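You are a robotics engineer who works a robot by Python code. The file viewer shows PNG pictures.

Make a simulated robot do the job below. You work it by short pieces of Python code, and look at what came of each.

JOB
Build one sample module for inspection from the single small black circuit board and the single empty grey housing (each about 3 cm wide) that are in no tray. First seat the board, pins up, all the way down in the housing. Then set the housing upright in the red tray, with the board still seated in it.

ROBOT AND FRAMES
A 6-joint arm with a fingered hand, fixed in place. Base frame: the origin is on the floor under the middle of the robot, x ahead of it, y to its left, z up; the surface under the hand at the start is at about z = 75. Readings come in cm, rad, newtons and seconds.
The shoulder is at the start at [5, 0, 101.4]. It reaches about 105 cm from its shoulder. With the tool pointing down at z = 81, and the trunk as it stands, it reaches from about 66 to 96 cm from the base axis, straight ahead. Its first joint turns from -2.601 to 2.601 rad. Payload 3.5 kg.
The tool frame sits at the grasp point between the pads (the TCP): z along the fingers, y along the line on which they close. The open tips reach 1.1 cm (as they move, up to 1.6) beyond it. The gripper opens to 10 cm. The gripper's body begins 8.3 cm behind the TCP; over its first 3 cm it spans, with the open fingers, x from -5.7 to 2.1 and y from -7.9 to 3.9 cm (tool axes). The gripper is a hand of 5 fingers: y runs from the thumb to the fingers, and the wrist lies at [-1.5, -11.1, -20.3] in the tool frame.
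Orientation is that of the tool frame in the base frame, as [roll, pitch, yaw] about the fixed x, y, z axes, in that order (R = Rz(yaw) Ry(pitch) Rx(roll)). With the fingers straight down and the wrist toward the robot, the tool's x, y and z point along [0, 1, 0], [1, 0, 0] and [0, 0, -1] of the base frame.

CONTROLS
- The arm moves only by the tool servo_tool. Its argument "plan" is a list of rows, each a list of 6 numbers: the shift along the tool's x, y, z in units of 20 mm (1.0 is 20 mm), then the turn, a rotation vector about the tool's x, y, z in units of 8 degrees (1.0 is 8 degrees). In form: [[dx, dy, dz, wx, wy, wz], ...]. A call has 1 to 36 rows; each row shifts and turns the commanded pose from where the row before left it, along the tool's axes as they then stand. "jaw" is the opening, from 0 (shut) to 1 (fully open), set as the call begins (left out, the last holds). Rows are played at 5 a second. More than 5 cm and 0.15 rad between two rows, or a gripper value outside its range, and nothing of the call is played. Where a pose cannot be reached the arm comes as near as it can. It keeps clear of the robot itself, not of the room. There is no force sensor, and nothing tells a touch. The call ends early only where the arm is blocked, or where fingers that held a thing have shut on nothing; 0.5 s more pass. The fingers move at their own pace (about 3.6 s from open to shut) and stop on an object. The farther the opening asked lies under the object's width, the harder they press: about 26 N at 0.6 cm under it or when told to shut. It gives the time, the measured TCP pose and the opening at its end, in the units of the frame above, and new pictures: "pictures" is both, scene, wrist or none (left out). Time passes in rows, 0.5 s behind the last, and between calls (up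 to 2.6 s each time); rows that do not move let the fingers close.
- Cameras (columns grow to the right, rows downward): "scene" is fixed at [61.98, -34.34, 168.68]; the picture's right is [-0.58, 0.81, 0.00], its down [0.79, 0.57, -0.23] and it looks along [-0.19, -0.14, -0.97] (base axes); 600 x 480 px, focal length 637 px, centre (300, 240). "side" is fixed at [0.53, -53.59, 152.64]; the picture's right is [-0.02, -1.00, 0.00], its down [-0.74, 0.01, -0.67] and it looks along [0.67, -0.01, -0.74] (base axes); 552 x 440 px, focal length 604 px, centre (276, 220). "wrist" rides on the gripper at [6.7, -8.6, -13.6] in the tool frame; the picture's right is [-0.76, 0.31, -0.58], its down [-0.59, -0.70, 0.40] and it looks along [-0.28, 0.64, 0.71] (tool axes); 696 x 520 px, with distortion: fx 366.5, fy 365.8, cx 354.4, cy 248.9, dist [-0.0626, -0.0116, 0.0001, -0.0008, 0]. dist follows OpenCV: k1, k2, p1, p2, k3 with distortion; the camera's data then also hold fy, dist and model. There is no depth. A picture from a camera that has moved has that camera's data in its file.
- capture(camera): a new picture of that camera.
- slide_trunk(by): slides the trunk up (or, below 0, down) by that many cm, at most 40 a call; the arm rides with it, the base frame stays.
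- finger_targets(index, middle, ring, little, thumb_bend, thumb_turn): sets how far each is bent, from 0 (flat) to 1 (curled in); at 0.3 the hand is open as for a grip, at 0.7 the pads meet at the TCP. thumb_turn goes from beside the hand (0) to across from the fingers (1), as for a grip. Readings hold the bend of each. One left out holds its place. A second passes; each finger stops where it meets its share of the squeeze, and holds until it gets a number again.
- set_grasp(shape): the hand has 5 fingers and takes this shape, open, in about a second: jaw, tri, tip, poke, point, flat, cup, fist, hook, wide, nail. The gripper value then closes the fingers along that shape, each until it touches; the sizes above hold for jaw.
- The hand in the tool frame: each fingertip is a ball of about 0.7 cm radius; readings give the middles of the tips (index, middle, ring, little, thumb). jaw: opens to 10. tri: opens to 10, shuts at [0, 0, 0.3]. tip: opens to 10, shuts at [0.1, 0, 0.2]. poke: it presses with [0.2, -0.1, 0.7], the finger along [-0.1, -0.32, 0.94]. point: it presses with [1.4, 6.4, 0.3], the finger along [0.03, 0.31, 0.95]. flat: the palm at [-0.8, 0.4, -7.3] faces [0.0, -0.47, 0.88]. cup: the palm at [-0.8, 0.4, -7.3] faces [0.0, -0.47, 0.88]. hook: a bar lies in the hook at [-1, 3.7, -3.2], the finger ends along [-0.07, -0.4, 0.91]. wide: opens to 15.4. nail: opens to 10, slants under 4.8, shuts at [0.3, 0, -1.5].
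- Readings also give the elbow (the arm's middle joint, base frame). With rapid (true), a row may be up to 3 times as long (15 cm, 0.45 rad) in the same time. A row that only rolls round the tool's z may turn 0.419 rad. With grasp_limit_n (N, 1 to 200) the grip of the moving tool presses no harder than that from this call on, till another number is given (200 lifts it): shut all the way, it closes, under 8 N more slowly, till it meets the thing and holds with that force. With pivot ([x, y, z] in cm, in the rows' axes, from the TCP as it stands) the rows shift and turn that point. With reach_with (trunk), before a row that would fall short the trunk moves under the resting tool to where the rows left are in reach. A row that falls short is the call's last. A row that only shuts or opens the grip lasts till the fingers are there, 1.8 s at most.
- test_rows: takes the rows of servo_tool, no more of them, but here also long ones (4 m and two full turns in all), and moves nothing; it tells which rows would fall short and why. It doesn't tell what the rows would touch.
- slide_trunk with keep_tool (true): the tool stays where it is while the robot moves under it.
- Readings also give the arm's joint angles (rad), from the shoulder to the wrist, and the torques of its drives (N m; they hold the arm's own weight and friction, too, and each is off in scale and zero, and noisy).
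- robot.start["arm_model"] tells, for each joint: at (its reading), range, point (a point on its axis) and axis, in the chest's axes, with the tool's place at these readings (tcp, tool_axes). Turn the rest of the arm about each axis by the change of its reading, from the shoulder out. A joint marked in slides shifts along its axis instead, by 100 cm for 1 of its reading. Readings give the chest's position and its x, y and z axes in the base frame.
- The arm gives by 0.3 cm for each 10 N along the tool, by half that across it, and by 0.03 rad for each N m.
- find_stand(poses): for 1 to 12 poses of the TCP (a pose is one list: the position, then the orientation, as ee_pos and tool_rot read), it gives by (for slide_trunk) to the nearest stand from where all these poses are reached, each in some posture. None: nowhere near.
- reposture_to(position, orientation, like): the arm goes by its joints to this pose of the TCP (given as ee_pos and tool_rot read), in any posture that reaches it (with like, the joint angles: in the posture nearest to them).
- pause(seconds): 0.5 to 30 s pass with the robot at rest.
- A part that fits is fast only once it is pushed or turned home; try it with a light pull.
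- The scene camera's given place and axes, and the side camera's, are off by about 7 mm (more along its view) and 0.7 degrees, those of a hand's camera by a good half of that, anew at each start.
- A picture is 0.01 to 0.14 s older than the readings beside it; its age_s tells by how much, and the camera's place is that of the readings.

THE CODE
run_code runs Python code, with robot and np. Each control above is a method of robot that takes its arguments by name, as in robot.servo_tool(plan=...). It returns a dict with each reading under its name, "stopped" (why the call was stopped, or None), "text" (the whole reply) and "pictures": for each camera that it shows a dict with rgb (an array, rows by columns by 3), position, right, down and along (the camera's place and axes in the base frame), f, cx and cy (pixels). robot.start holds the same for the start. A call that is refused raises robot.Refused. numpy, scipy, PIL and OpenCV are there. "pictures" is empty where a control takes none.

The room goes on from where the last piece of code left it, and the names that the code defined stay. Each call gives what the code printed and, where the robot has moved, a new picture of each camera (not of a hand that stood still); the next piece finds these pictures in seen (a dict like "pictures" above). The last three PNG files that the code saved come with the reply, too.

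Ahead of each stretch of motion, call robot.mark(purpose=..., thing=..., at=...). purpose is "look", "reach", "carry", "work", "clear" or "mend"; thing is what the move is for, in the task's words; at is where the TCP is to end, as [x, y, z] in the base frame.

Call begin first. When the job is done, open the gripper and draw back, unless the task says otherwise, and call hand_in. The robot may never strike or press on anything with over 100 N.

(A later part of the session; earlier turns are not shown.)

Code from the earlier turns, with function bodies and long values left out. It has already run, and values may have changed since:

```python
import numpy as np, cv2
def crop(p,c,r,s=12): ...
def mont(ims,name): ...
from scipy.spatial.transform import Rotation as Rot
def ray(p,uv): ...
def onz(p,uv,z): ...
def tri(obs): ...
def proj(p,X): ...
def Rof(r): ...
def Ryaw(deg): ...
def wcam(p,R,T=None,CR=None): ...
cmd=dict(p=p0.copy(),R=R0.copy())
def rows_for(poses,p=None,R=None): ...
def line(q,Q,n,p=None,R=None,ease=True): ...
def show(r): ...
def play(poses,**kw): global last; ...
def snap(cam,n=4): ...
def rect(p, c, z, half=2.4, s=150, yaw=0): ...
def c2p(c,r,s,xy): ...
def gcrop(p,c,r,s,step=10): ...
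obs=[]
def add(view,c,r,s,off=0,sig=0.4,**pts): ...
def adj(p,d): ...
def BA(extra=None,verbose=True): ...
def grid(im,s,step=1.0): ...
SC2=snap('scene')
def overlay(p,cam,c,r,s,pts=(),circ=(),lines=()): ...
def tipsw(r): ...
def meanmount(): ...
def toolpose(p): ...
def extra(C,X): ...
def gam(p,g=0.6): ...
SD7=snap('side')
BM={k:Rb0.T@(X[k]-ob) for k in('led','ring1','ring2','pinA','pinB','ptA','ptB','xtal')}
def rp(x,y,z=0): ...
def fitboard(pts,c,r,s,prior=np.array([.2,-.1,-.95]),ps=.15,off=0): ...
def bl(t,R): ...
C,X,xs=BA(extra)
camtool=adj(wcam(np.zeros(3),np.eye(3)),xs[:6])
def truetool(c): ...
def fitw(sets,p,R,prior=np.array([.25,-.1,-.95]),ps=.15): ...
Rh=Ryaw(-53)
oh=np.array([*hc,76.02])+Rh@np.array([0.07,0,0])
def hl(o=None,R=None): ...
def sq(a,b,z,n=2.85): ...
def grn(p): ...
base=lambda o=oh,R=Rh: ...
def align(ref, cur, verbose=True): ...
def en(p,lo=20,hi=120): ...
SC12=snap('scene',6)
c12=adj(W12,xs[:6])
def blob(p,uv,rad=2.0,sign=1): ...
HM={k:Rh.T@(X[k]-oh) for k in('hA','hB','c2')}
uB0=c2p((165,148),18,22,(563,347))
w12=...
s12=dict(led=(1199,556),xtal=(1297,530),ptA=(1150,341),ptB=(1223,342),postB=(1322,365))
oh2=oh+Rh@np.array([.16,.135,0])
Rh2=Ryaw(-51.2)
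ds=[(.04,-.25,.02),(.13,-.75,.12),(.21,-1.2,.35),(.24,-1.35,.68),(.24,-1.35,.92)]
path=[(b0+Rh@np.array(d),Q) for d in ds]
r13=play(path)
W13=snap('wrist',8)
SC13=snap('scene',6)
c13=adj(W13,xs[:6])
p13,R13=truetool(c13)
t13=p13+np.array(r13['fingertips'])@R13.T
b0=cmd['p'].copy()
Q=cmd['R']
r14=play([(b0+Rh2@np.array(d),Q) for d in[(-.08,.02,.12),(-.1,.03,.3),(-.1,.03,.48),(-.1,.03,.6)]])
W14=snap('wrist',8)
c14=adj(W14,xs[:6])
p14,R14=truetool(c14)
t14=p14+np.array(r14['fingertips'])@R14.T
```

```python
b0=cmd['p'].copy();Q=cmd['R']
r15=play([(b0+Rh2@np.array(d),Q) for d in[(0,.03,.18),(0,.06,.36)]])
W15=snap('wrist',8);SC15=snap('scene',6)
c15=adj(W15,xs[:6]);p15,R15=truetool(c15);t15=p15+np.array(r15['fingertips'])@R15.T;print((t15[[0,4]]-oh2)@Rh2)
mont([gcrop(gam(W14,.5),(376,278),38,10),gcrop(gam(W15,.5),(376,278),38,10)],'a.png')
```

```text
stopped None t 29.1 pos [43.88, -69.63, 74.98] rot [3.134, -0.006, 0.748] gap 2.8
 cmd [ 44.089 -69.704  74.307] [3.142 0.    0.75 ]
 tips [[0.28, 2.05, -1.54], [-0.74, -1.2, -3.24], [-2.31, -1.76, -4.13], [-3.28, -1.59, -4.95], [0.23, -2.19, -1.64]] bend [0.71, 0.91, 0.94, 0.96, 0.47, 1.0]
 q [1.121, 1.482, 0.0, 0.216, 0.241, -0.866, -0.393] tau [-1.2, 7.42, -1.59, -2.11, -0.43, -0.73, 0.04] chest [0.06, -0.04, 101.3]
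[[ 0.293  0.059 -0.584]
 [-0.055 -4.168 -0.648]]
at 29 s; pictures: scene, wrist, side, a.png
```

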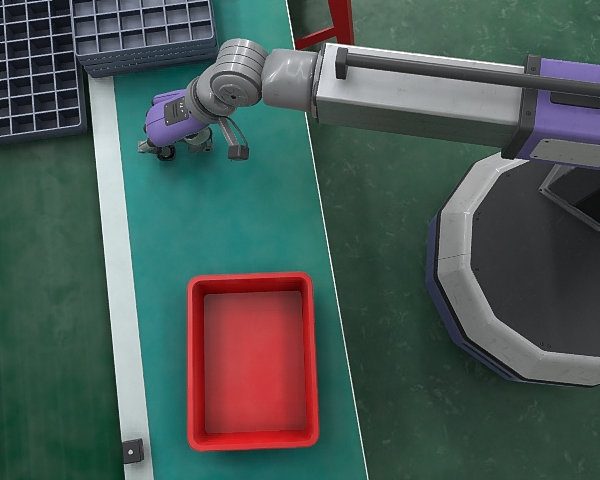

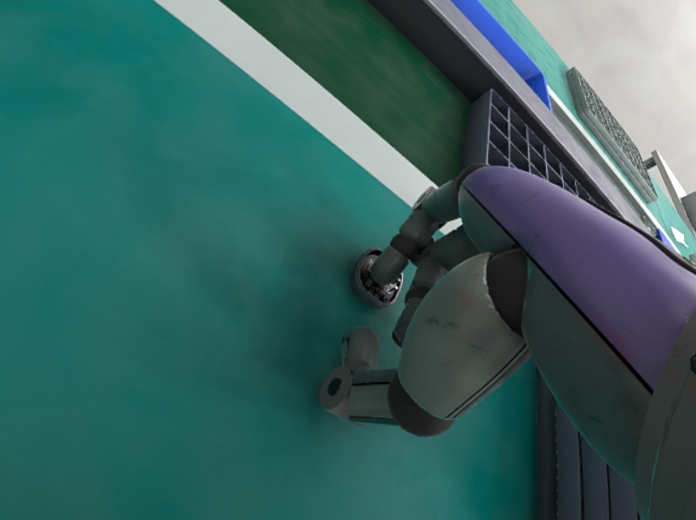

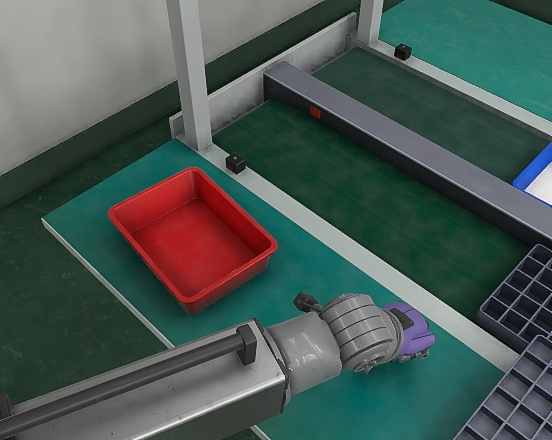

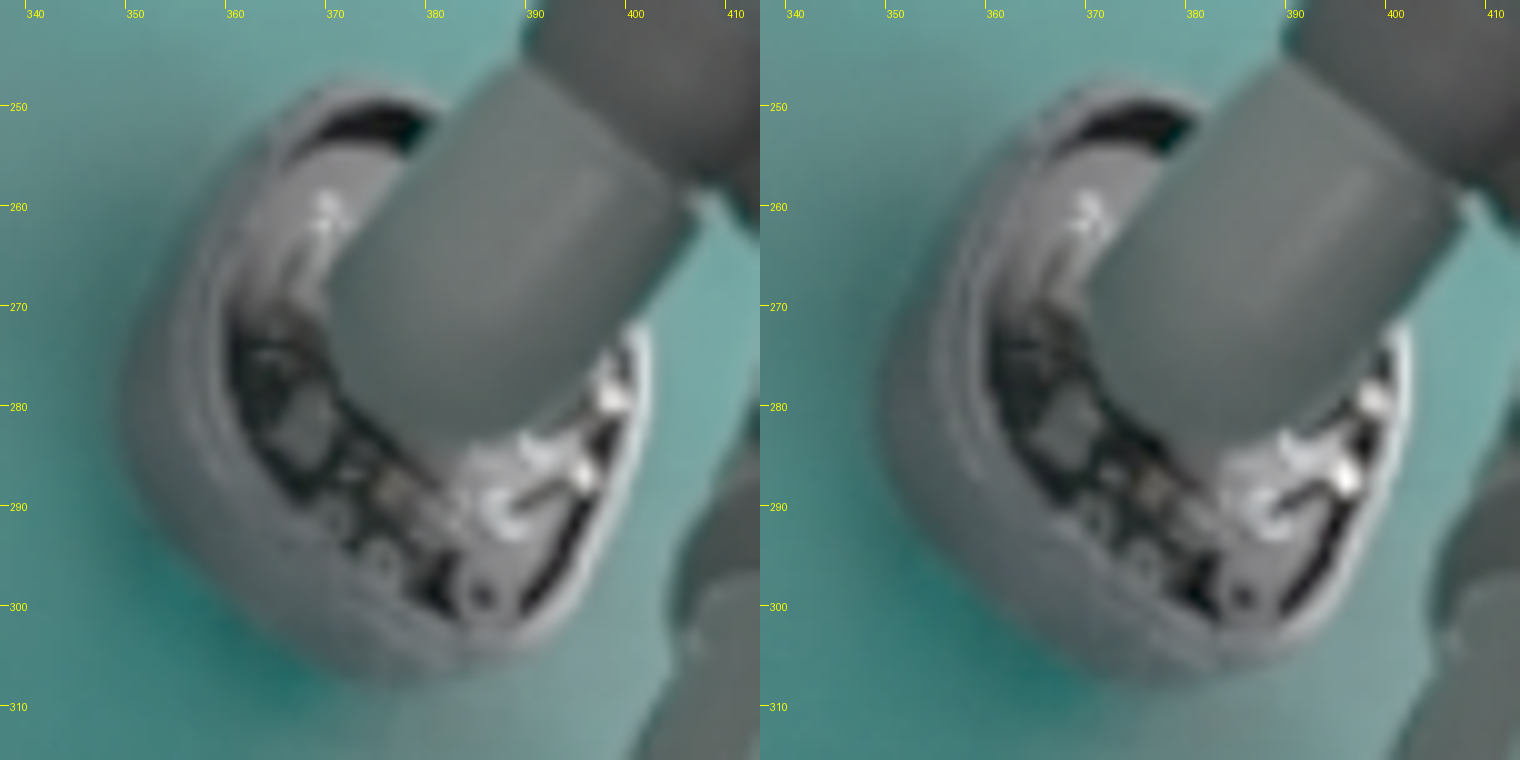

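```python
b0=cmd['p'].copy();Q=cmd['R']
oh3=oh2+Rh@np.array([-.038,.045,.09]);Rg=Ryaw(-51.5)
g=oh3-Rg@np.array([.22,-.05,0])+Rg@np.array([.07,.06,0]);print(g)
robot.mark(purpose='reach',thing='grey housing',at=[float(g[0]),float(g[1]),74.45])
up=[(b0+np.array([0,0,z])+Q@np.array([0,y,0]),Q) for y,z in((-.04,.4),(-.06,.95),(-.06,1.5))]
rest=line([g[0],g[1],76.3],Rg,4,p=up[-1][0]+[0,0,.4],R=Q)
r16=play(up+rest)
W16=snap('wrist',8);SC16=snap('scene',8)
c16=adj(W16,xs[:6]);p16,R16=truetool(c16);t16=p16+np.array(r16['fingertips'])@R16.T;print((t16[[0,4]]-oh3)@Rh2)
mont([grid(rect(gam(c,.55),oh3,75.93,half=1.9,s=200,yaw=-51.2),200,.5) for c in(c16,dict(C['SC'],rgb=SC16['rgb']))],'a.png')
grid(rect(gam(dict(C['SC'],rgb=SC16['rgb'])),oh3,77.8,half=3.8,s=100,yaw=-51.2),100,.5).save('b.png')
```

```text
[ 45.363 -71.408  75.93 ]
stopped None t 30.8 pos [45.36, -71.44, 76.36] rot [-3.136, -0.004, 0.675] gap 2.86
 cmd [ 45.363 -71.408  76.3  ] [3.142 0.    0.672]
 tips [[0.3, 2.14, -1.27], [-0.74, -1.2, -3.24], [-2.31, -1.76, -4.13], [-3.28, -1.59, -4.95], [0.23, -2.19, -1.64]] bend [0.7, 0.91, 0.94, 0.96, 0.48, 1.0]
 q [1.101, 1.506, 0.0, 0.234, 0.159, -0.883, -0.265] tau [0.37, 18.84, -1.65, -2.52, 0.03, 0.88, 0.11] chest [0.04, -0.19, 101.35]
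[[ 0.2    2.214 -1.522]
 [ 0.143 -2.114 -1.918]]
at 31 s; pictures: scene, wrist, side, a.png, b.png
```

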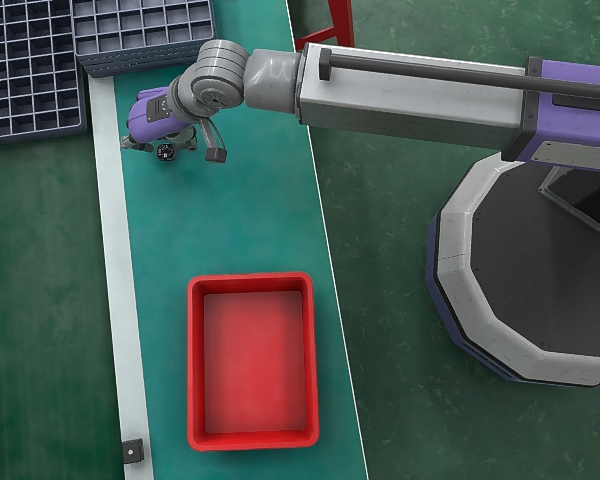

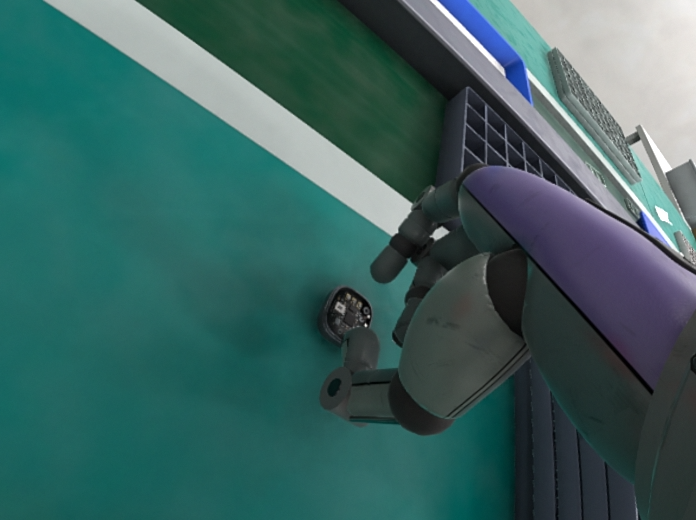

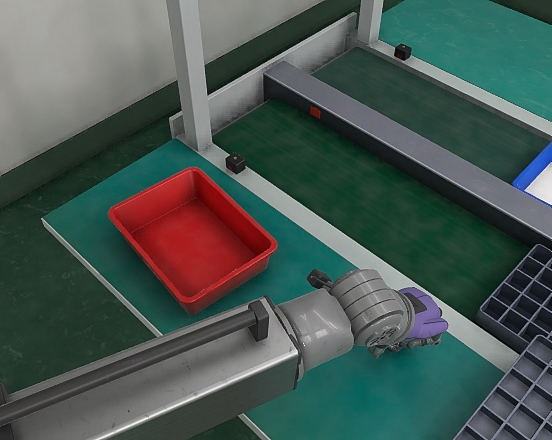

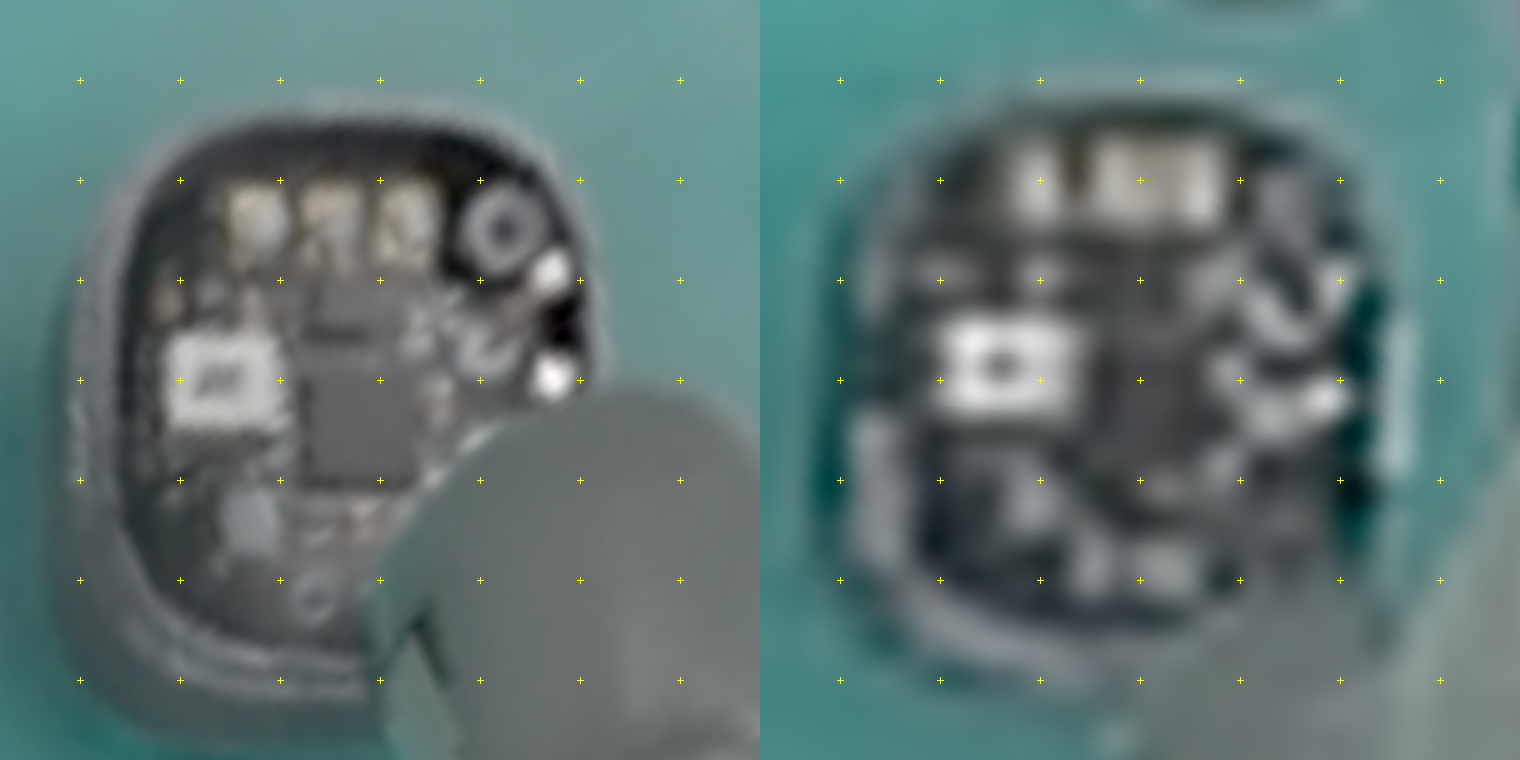

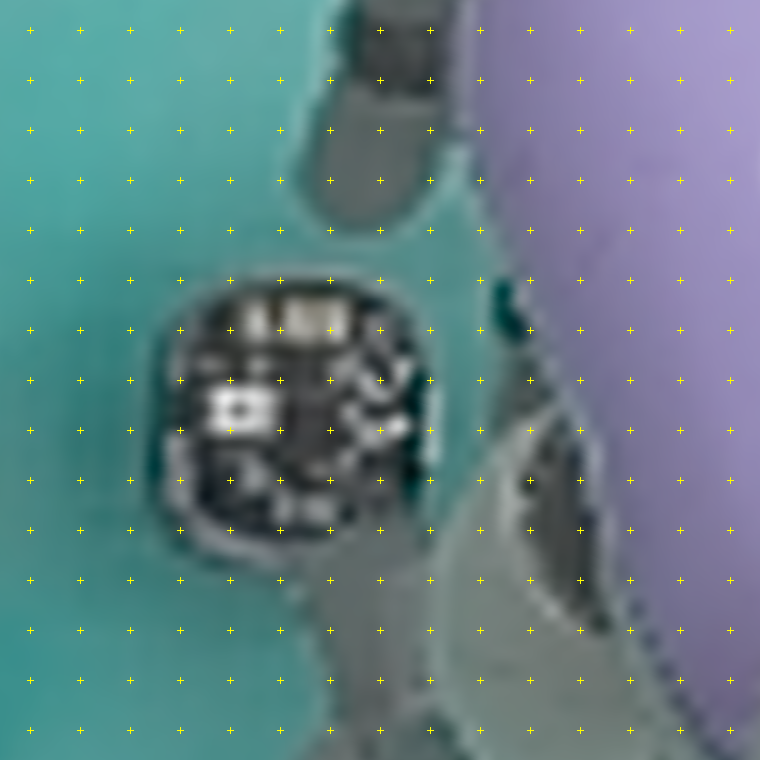

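```python
Rg2=Rg@Rot.from_euler('x',-2.5,degrees=True).as_matrix()
g2=cmd['p']+Rg@np.array([-.04,.0,0]);g2[2]=74.47
r17=play(line(g2,Rg2,6),jaw=0.43)
W17=snap('wrist',4);SC17=snap('scene',4)
c17=adj(W17,xs[:6]);p17,R17=truetool(c17);t17=p17+np.array(r17['fingertips'])@R17.T;print((t17[[0,4]]-oh3)@Rh2)
mont([grid(rect(gam(c,.55),oh3,75.93,half=3.8,s=100,yaw=-51.2),100,.5) for c in(c17,dict(C['SC'],rgb=SC17['rgb']))],'a.png')
```

```text
stopped None t 32.3 pos [45.27, -71.22, 74.55] rot [3.101, -0.001, 0.676] gap 4.3
 cmd [ 45.331 -71.433  74.47 ] [3.098 0.    0.672]
 tips [[0.14, 2.87, -1.32], [-0.74, -1.2, -3.24], [-2.31, -1.76, -4.13], [-3.28, -1.59, -4.95], [0.11, -2.88, -1.43]] bend [0.63, 0.91, 0.94, 0.96, 0.43, 1.0]
 q [1.105, 1.473, 0.0, 0.227, 0.183, -0.805, -0.29] tau [0.4, 17.49, -1.7, -2.41, 0.09, 0.83, 0.12] chest [0.03, -0.19, 101.35]
[[-0.021  2.791  0.008]
 [-0.031 -2.959  0.129]]
at 32 s; pictures: scene, wrist, side, a.png
```

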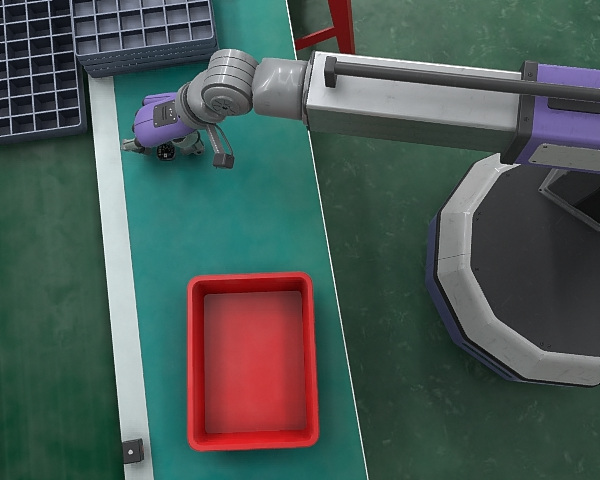

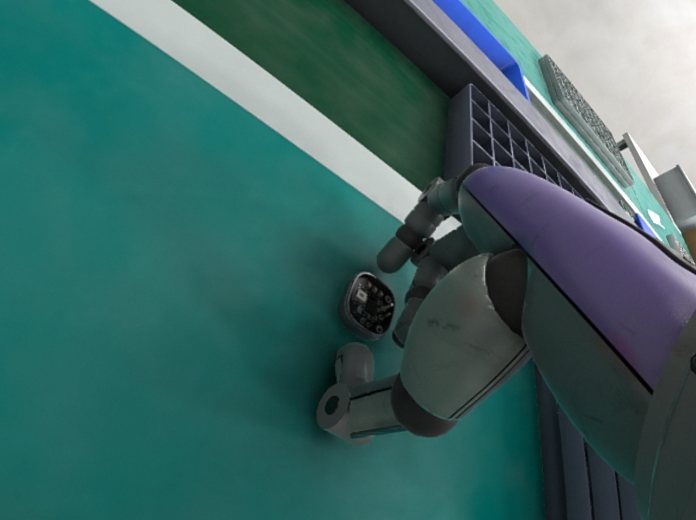

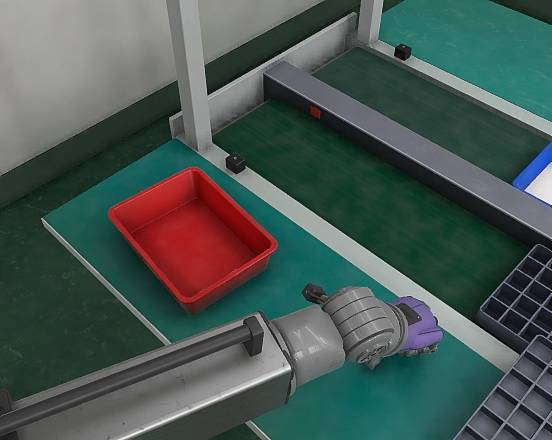

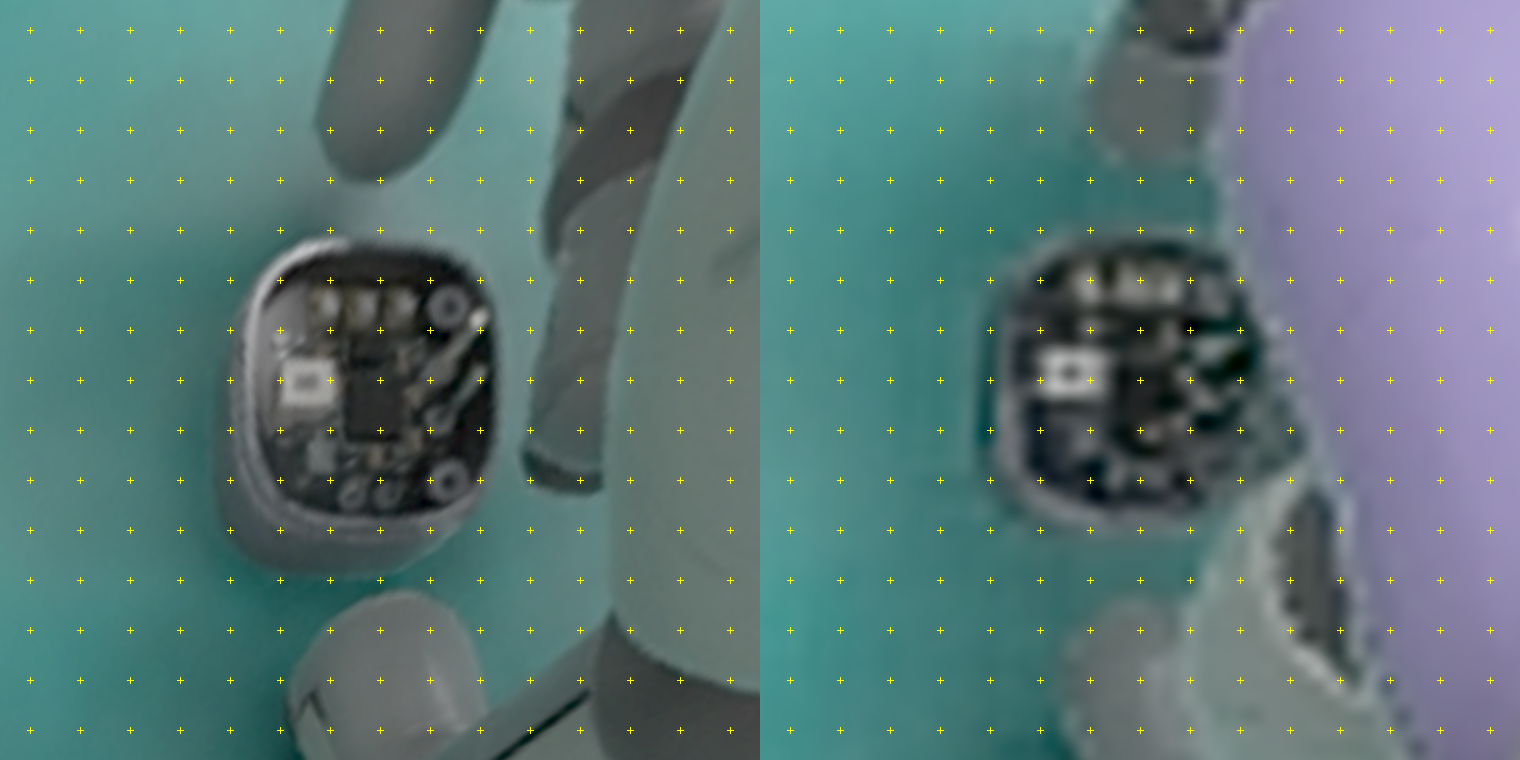

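```python
q=cmd['p'].copy();q[2]=74.27
r18=play([(q,cmd['R'])]*4,jaw=0,grasp_limit_n=5)
W18=snap('wrist',4);SC18=snap('scene',4)
c18=adj(W18,xs[:6]);p18,R18=truetool(c18);t18=p18+np.array(r18['fingertips'])@R18.T;print((t18[[0,4]]-oh3)@Rh2)
mont([gcrop(gam(W17,.5),(370,305),48,8),gcrop(gam(W18,.5),(370,305),48,8)],'a.png')
mont([grid(rect(gam(c,.55),oh3,75.93,half=3.8,s=100,yaw=-51.2),100,.5) for c in(c18,dict(C['SC'],rgb=SC18['rgb']))],'b.png')
```

```text
stopped None t 33.5 pos [45.19, -71.27, 74.34] rot [3.102, -0.002, 0.675] gap 2.7
 cmd [ 45.331 -71.433  74.27 ] [3.098 0.    0.672]
 tips [[0.3, 2.02, -1.34], [-0.8, -1.32, -3.67], [-2.37, -1.83, -4.4], [-3.24, -1.58, -5.37], [0.19, -2.18, -1.59]] bend [0.71, 0.93, 0.96, 0.98, 0.47, 1.0]
 q [1.105, 1.47, 0.0, 0.227, 0.183, -0.803, -0.29] tau [0.04, 16.71, -1.59, -3.22, 0.07, 0.73, 0.1] chest [0.03, -0.18, 101.35]
[[ 0.09   1.931  0.285]
 [-0.009 -2.276  0.206]]
at 34 s; pictures: scene, wrist, side, a.png, b.png
```

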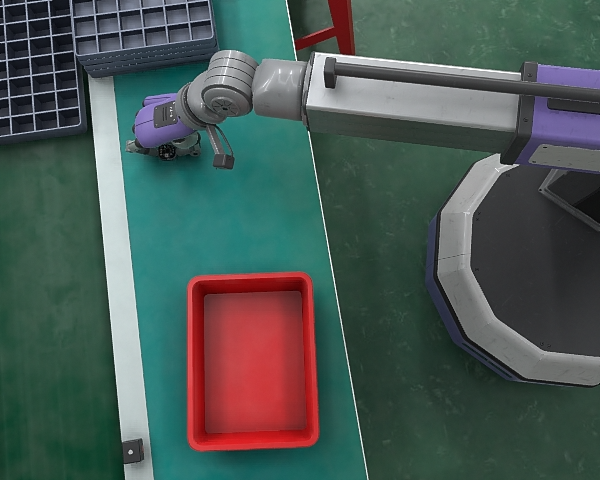

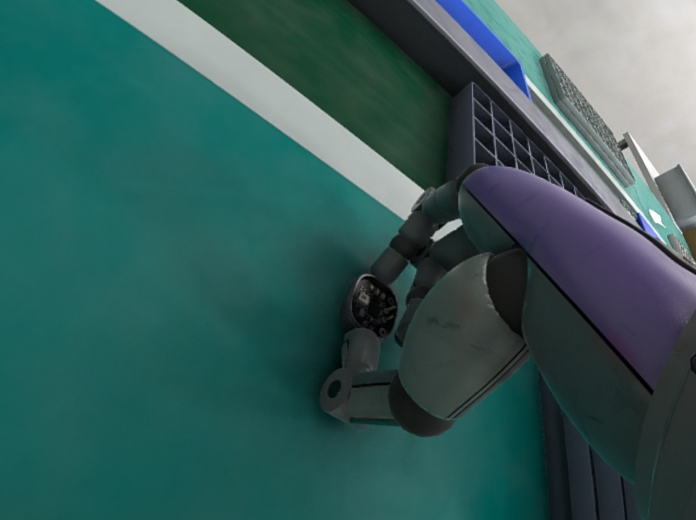

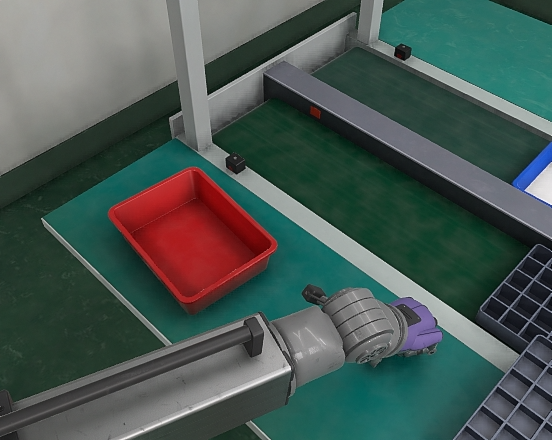

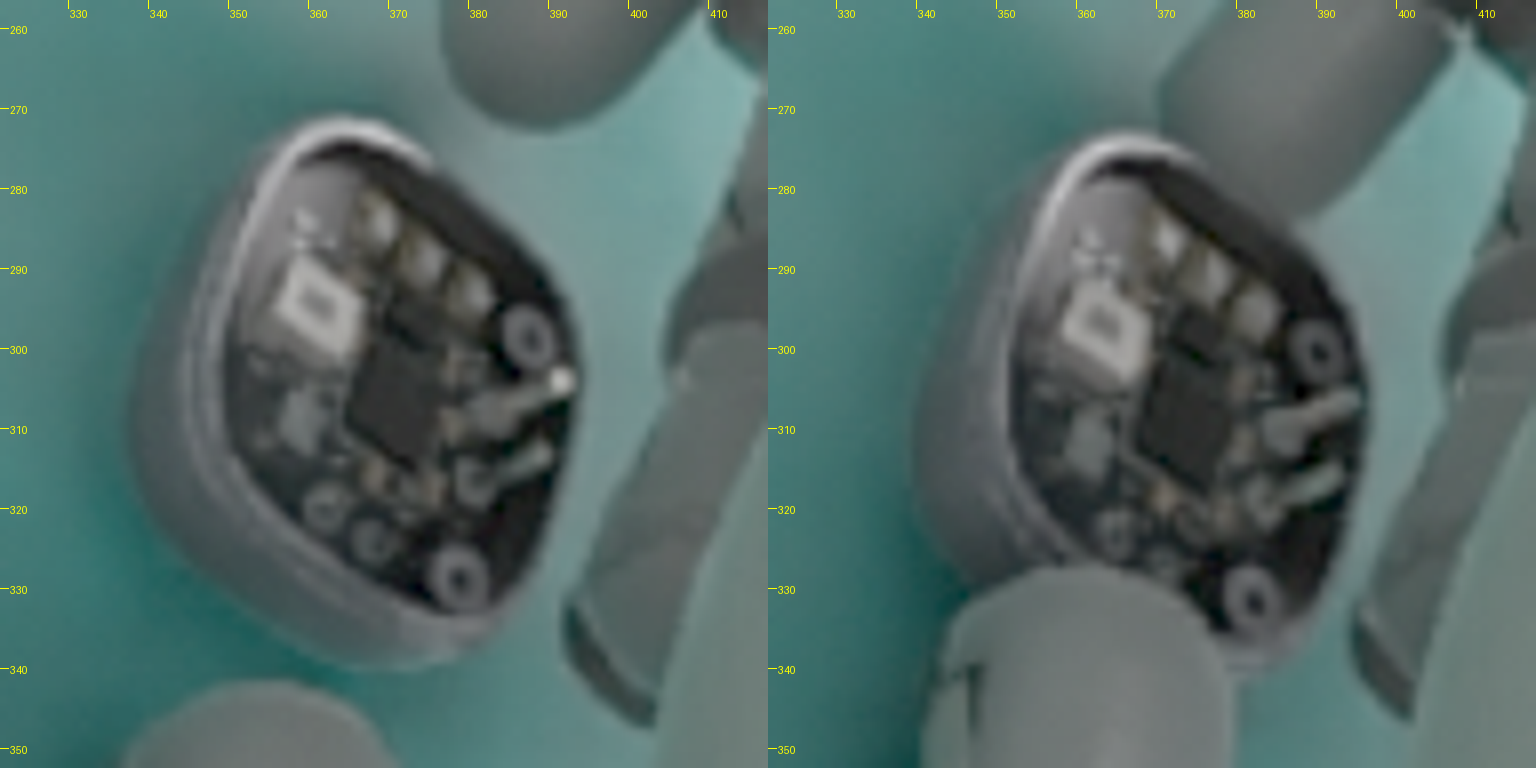

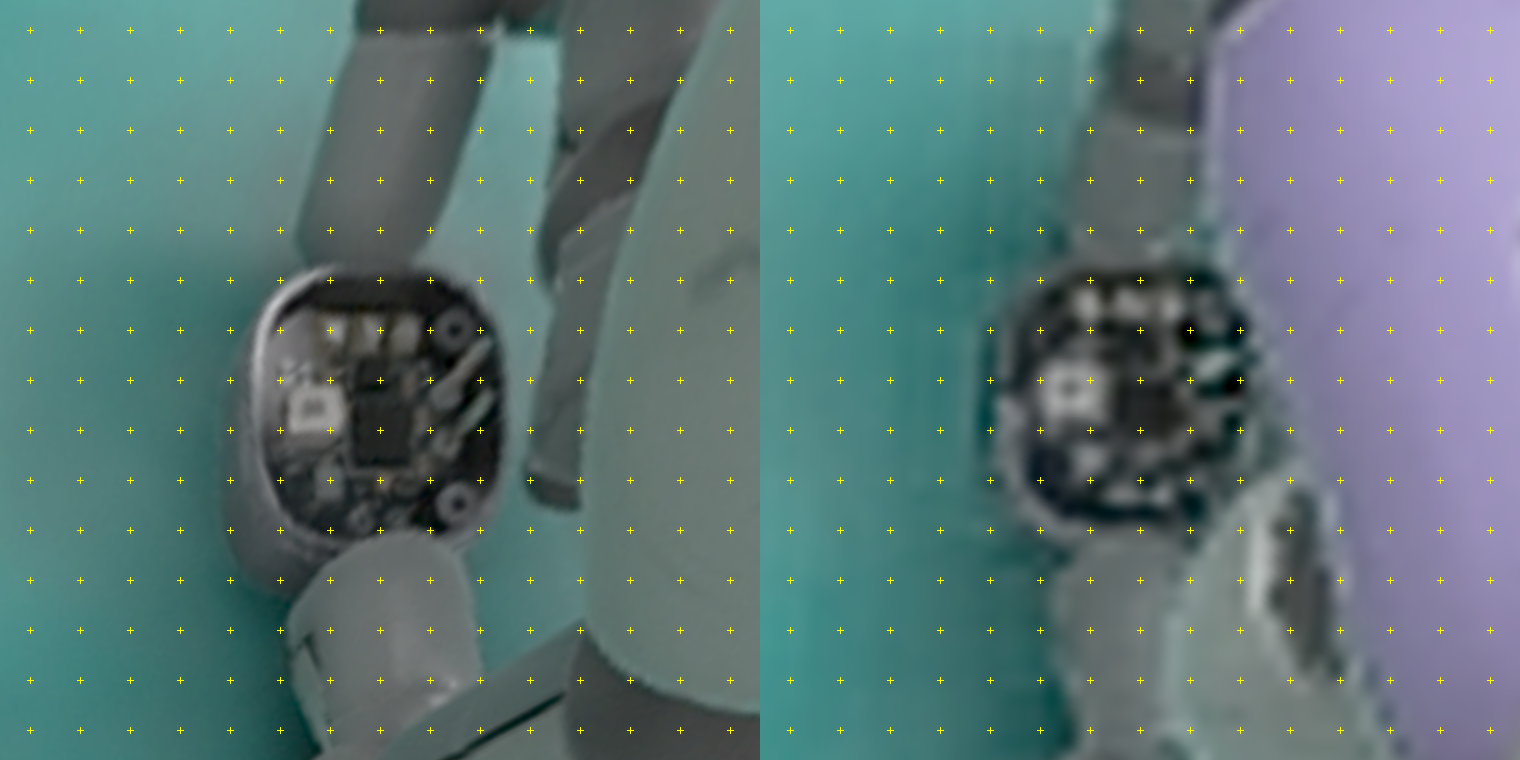

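```python
TC=np.array([62.87,-41.35])
robot.mark(purpose='carry',thing='grey housing with the seated board',at=[62.9,-41.3,74.6])
q=cmd['p'].copy();q[2]=77.4
r19=play(line(q,cmd['R'],4,ease=False))
W19=snap('wrist',4);SC19=snap('scene',4)
mont([gcrop(gam(W18,.5),(370,305),48,8),gcrop(gam(W19,.5),(370,305),48,8)],'a.png')
mont([grid(rect(gam(c,.8),TC,75.45,half=15,s=17,yaw=-52),17,2) for c in(dict(C['SC'],rgb=SC19['rgb']),dict(C['SD'],rgb=SD7['rgb']),C['W0'])],'b.png')
mont([grid(rect(gam(c,.8),(60,-52),75.45,half=4,s=60,yaw=-52),60,1) for c in(dict(C['SC'],rgb=SC19['rgb']),C['W2'],C['W0'])],'c.png')
```

```text
stopped None t 34.7 pos [45.39, -71.29, 77.46] rot [3.102, -0.002, 0.675] gap 2.57
 cmd [ 45.331 -71.433  77.4  ] [3.098 0.    0.672]
 tips [[0.3, 2.02, -1.34], [-0.84, -1.59, -4.59], [-2.31, -1.93, -5.18], [-3.08, -1.71, -5.98], [0.34, -2.06, -1.49]] bend [0.71, 1.0, 1.0, 1.0, 0.47, 1.0]
 q [1.103, 1.513, 0.0, 0.225, 0.176, -0.845, -0.278] tau [-0.21, 18.01, -1.62, -1.75, 0.02, 0.79, 0.16] chest [0.03, -0.19, 101.35]
at 35 s; pictures: scene, wrist, side, a.png, b.png, c.png
```

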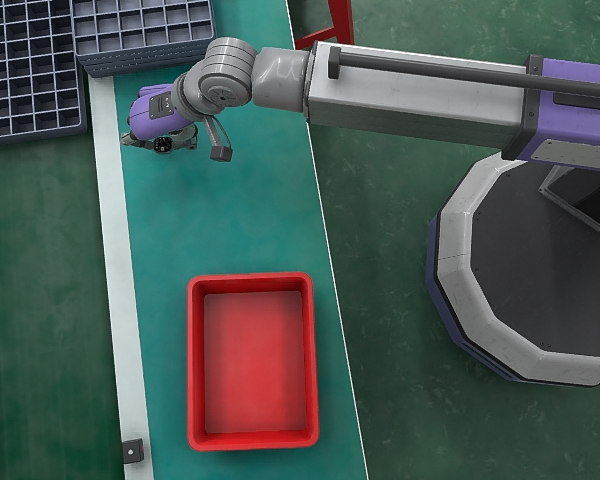

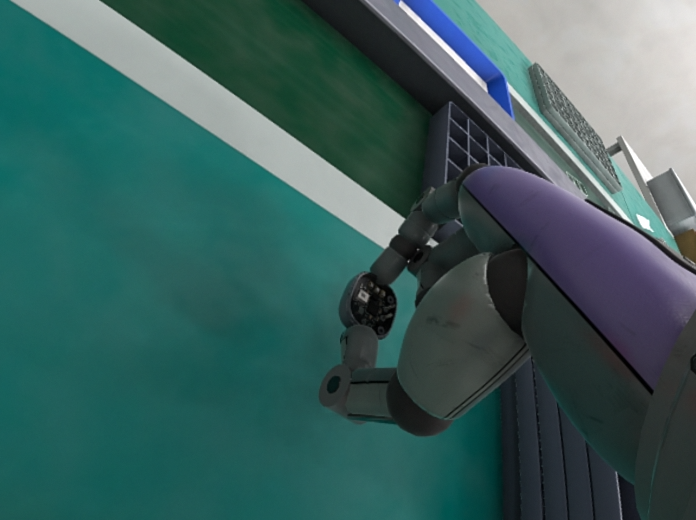

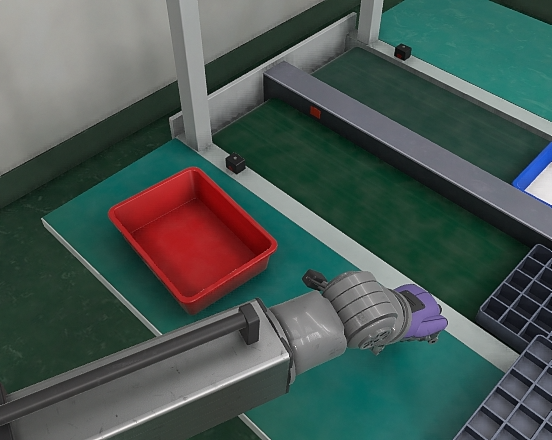

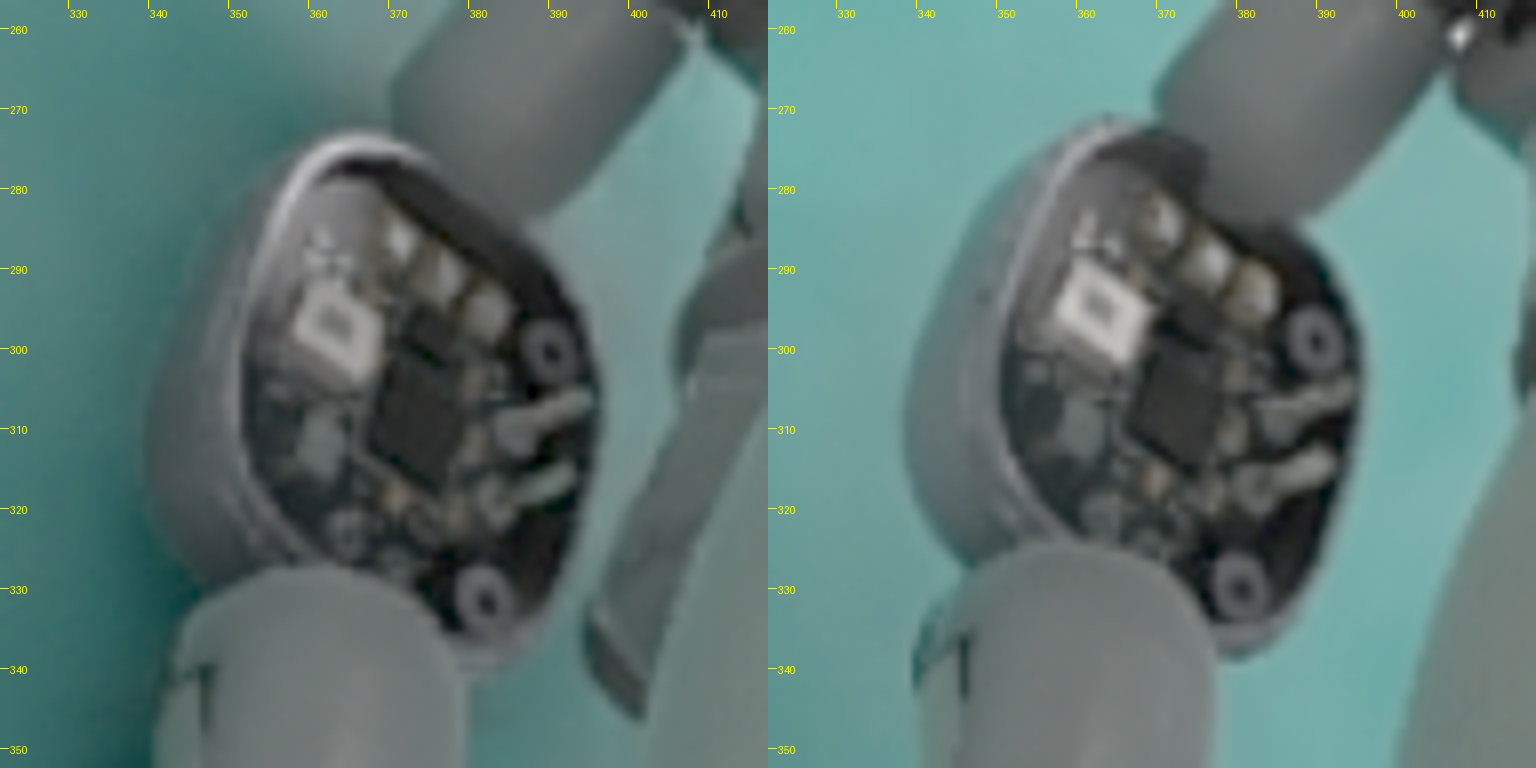

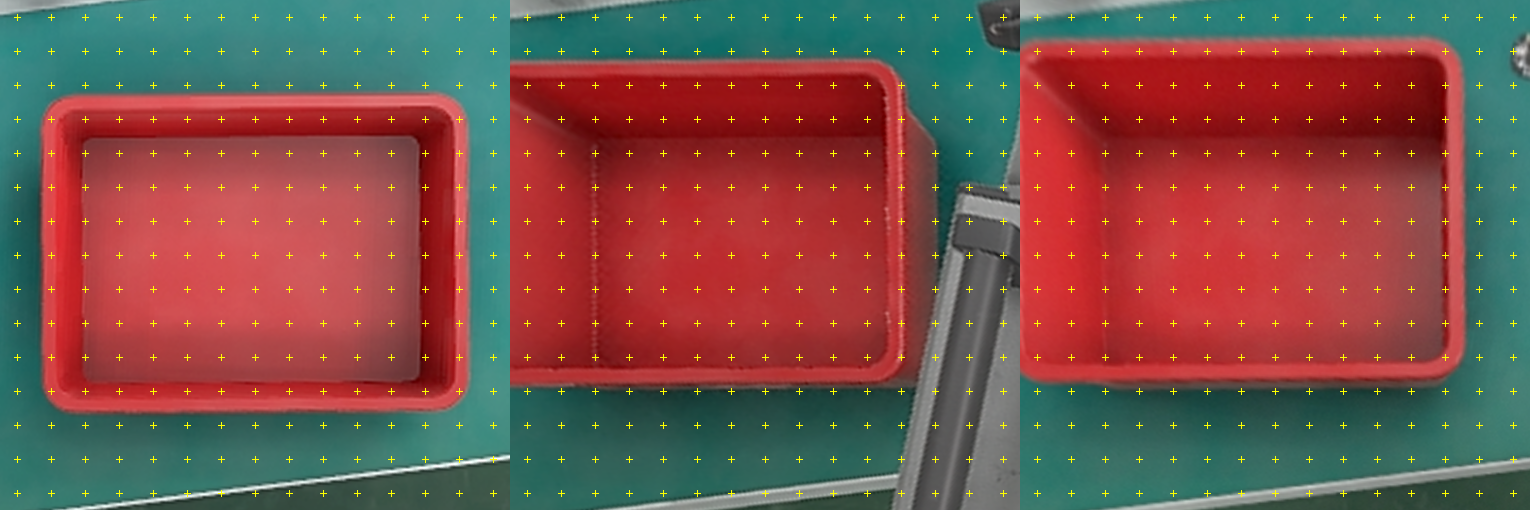

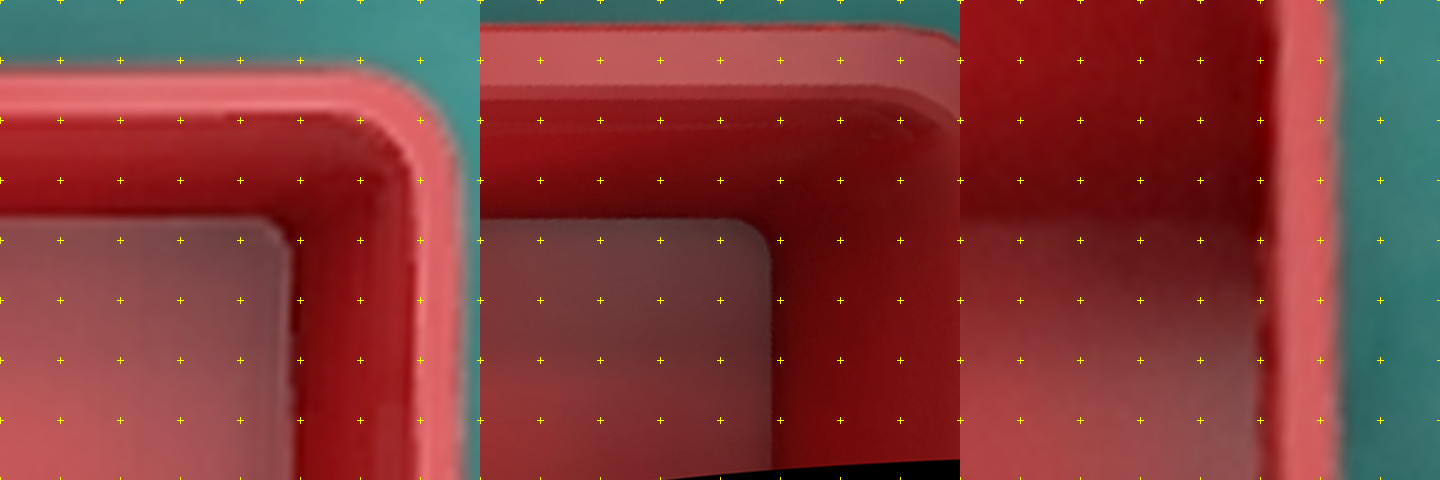

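```python
BM['postA']=np.array([-.82,.81,-.3]);BM['postB']=np.array([-.82,-.95,-.3])
I3=np.eye(3);Z=np.zeros(3)
t18b,R18b=fitw([(camtool,(370,305),48,8,0,.35,dict(led=(336,324),xtal=(321,447),ring1=(346,531),pinA=(518,428),pinB=(494,503),ptA=(581,401),ptB=(563,474),postA=(549,351),postB=(487,603),s2=(441,278)))],Z,I3,prior=np.array([.2,0,-1.2]),ps=.3)
t19b,R19b=fitw([(camtool,(370,305),48,8,768,.35,dict(led=(1100,307),xtal=(1081,428),ring1=(1102,514),pinA=(1281,413),pinB=(1256,487),ptA=(1343,389),ptB=(1322,462),postA=(1315,340),postB=(1243,589),s2=(1208,263)))],Z,I3,prior=np.array([.2,0,-1.2]),ps=.3)
c19=adj(W19,xs[:6]);p19,R19=truetool(c19)
o19=p19+R19@np.array([.25,0,-1.42]);o18=p18+R18@np.array([.25,0,-1.42])
mont([grid(rect(gam(dict(C['SC'],rgb=s_['rgb']),.55),o,o[2],half=3.0,s=125,yaw=-51.2),125,.5) for s_,o in((SC18,o18),(SC19,o19))],'a.png')
for nm,t_,R_,r_ in(('18',t18b,R18b,r18),('19',t19b,R19b,r19)):
    print(nm,(np.array(r_['fingertips'])[[0,4]]-t_)@R_)
W19h=snap('wrist',12)
mont([gcrop(en(W18,10,110),(378,280),22,16),gcrop(en(W19h,10,110),(378,280),22,16)],'b.png')
```

```text
pos [ 0.012  0.087 -1.114] rot deg [0.98  0.329 0.143] sd [0.074 0.091 0.124] [1.182 1.248 0.678] cost 25.84907653354594
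[-0.6  0.3  0.3  1.2  0.5 -0.2 -0.4 -1.3  0.9 -0.7  1.3 -0.   0.1 -0.
 -0.2 -0.4  0.1  5.6  0.3  1.6 -2.8 -0.8 -2.8]
pos [ 0.059  0.188 -1.075] rot deg [-0.567  0.159  1.307] sd [0.072 0.09  0.122] [1.153 1.251 0.661] cost 25.252383356081907
[-0.5  0.6  0.4  0.9  0.5 -0.3 -0.2 -0.7  0.5 -0.5  1.8 -0.5  0.7  0.1
 -0.1 -0.4 -0.   5.6 -0.1  1.6 -3.1 -0.5 -2.7]
18 [[ 0.294  1.928 -0.257]
 [ 0.175 -2.275 -0.436]]
19 [[ 0.283  1.828 -0.246]
 [ 0.231 -2.25  -0.437]]
at 35 s; pictures: a.png, b.png
```

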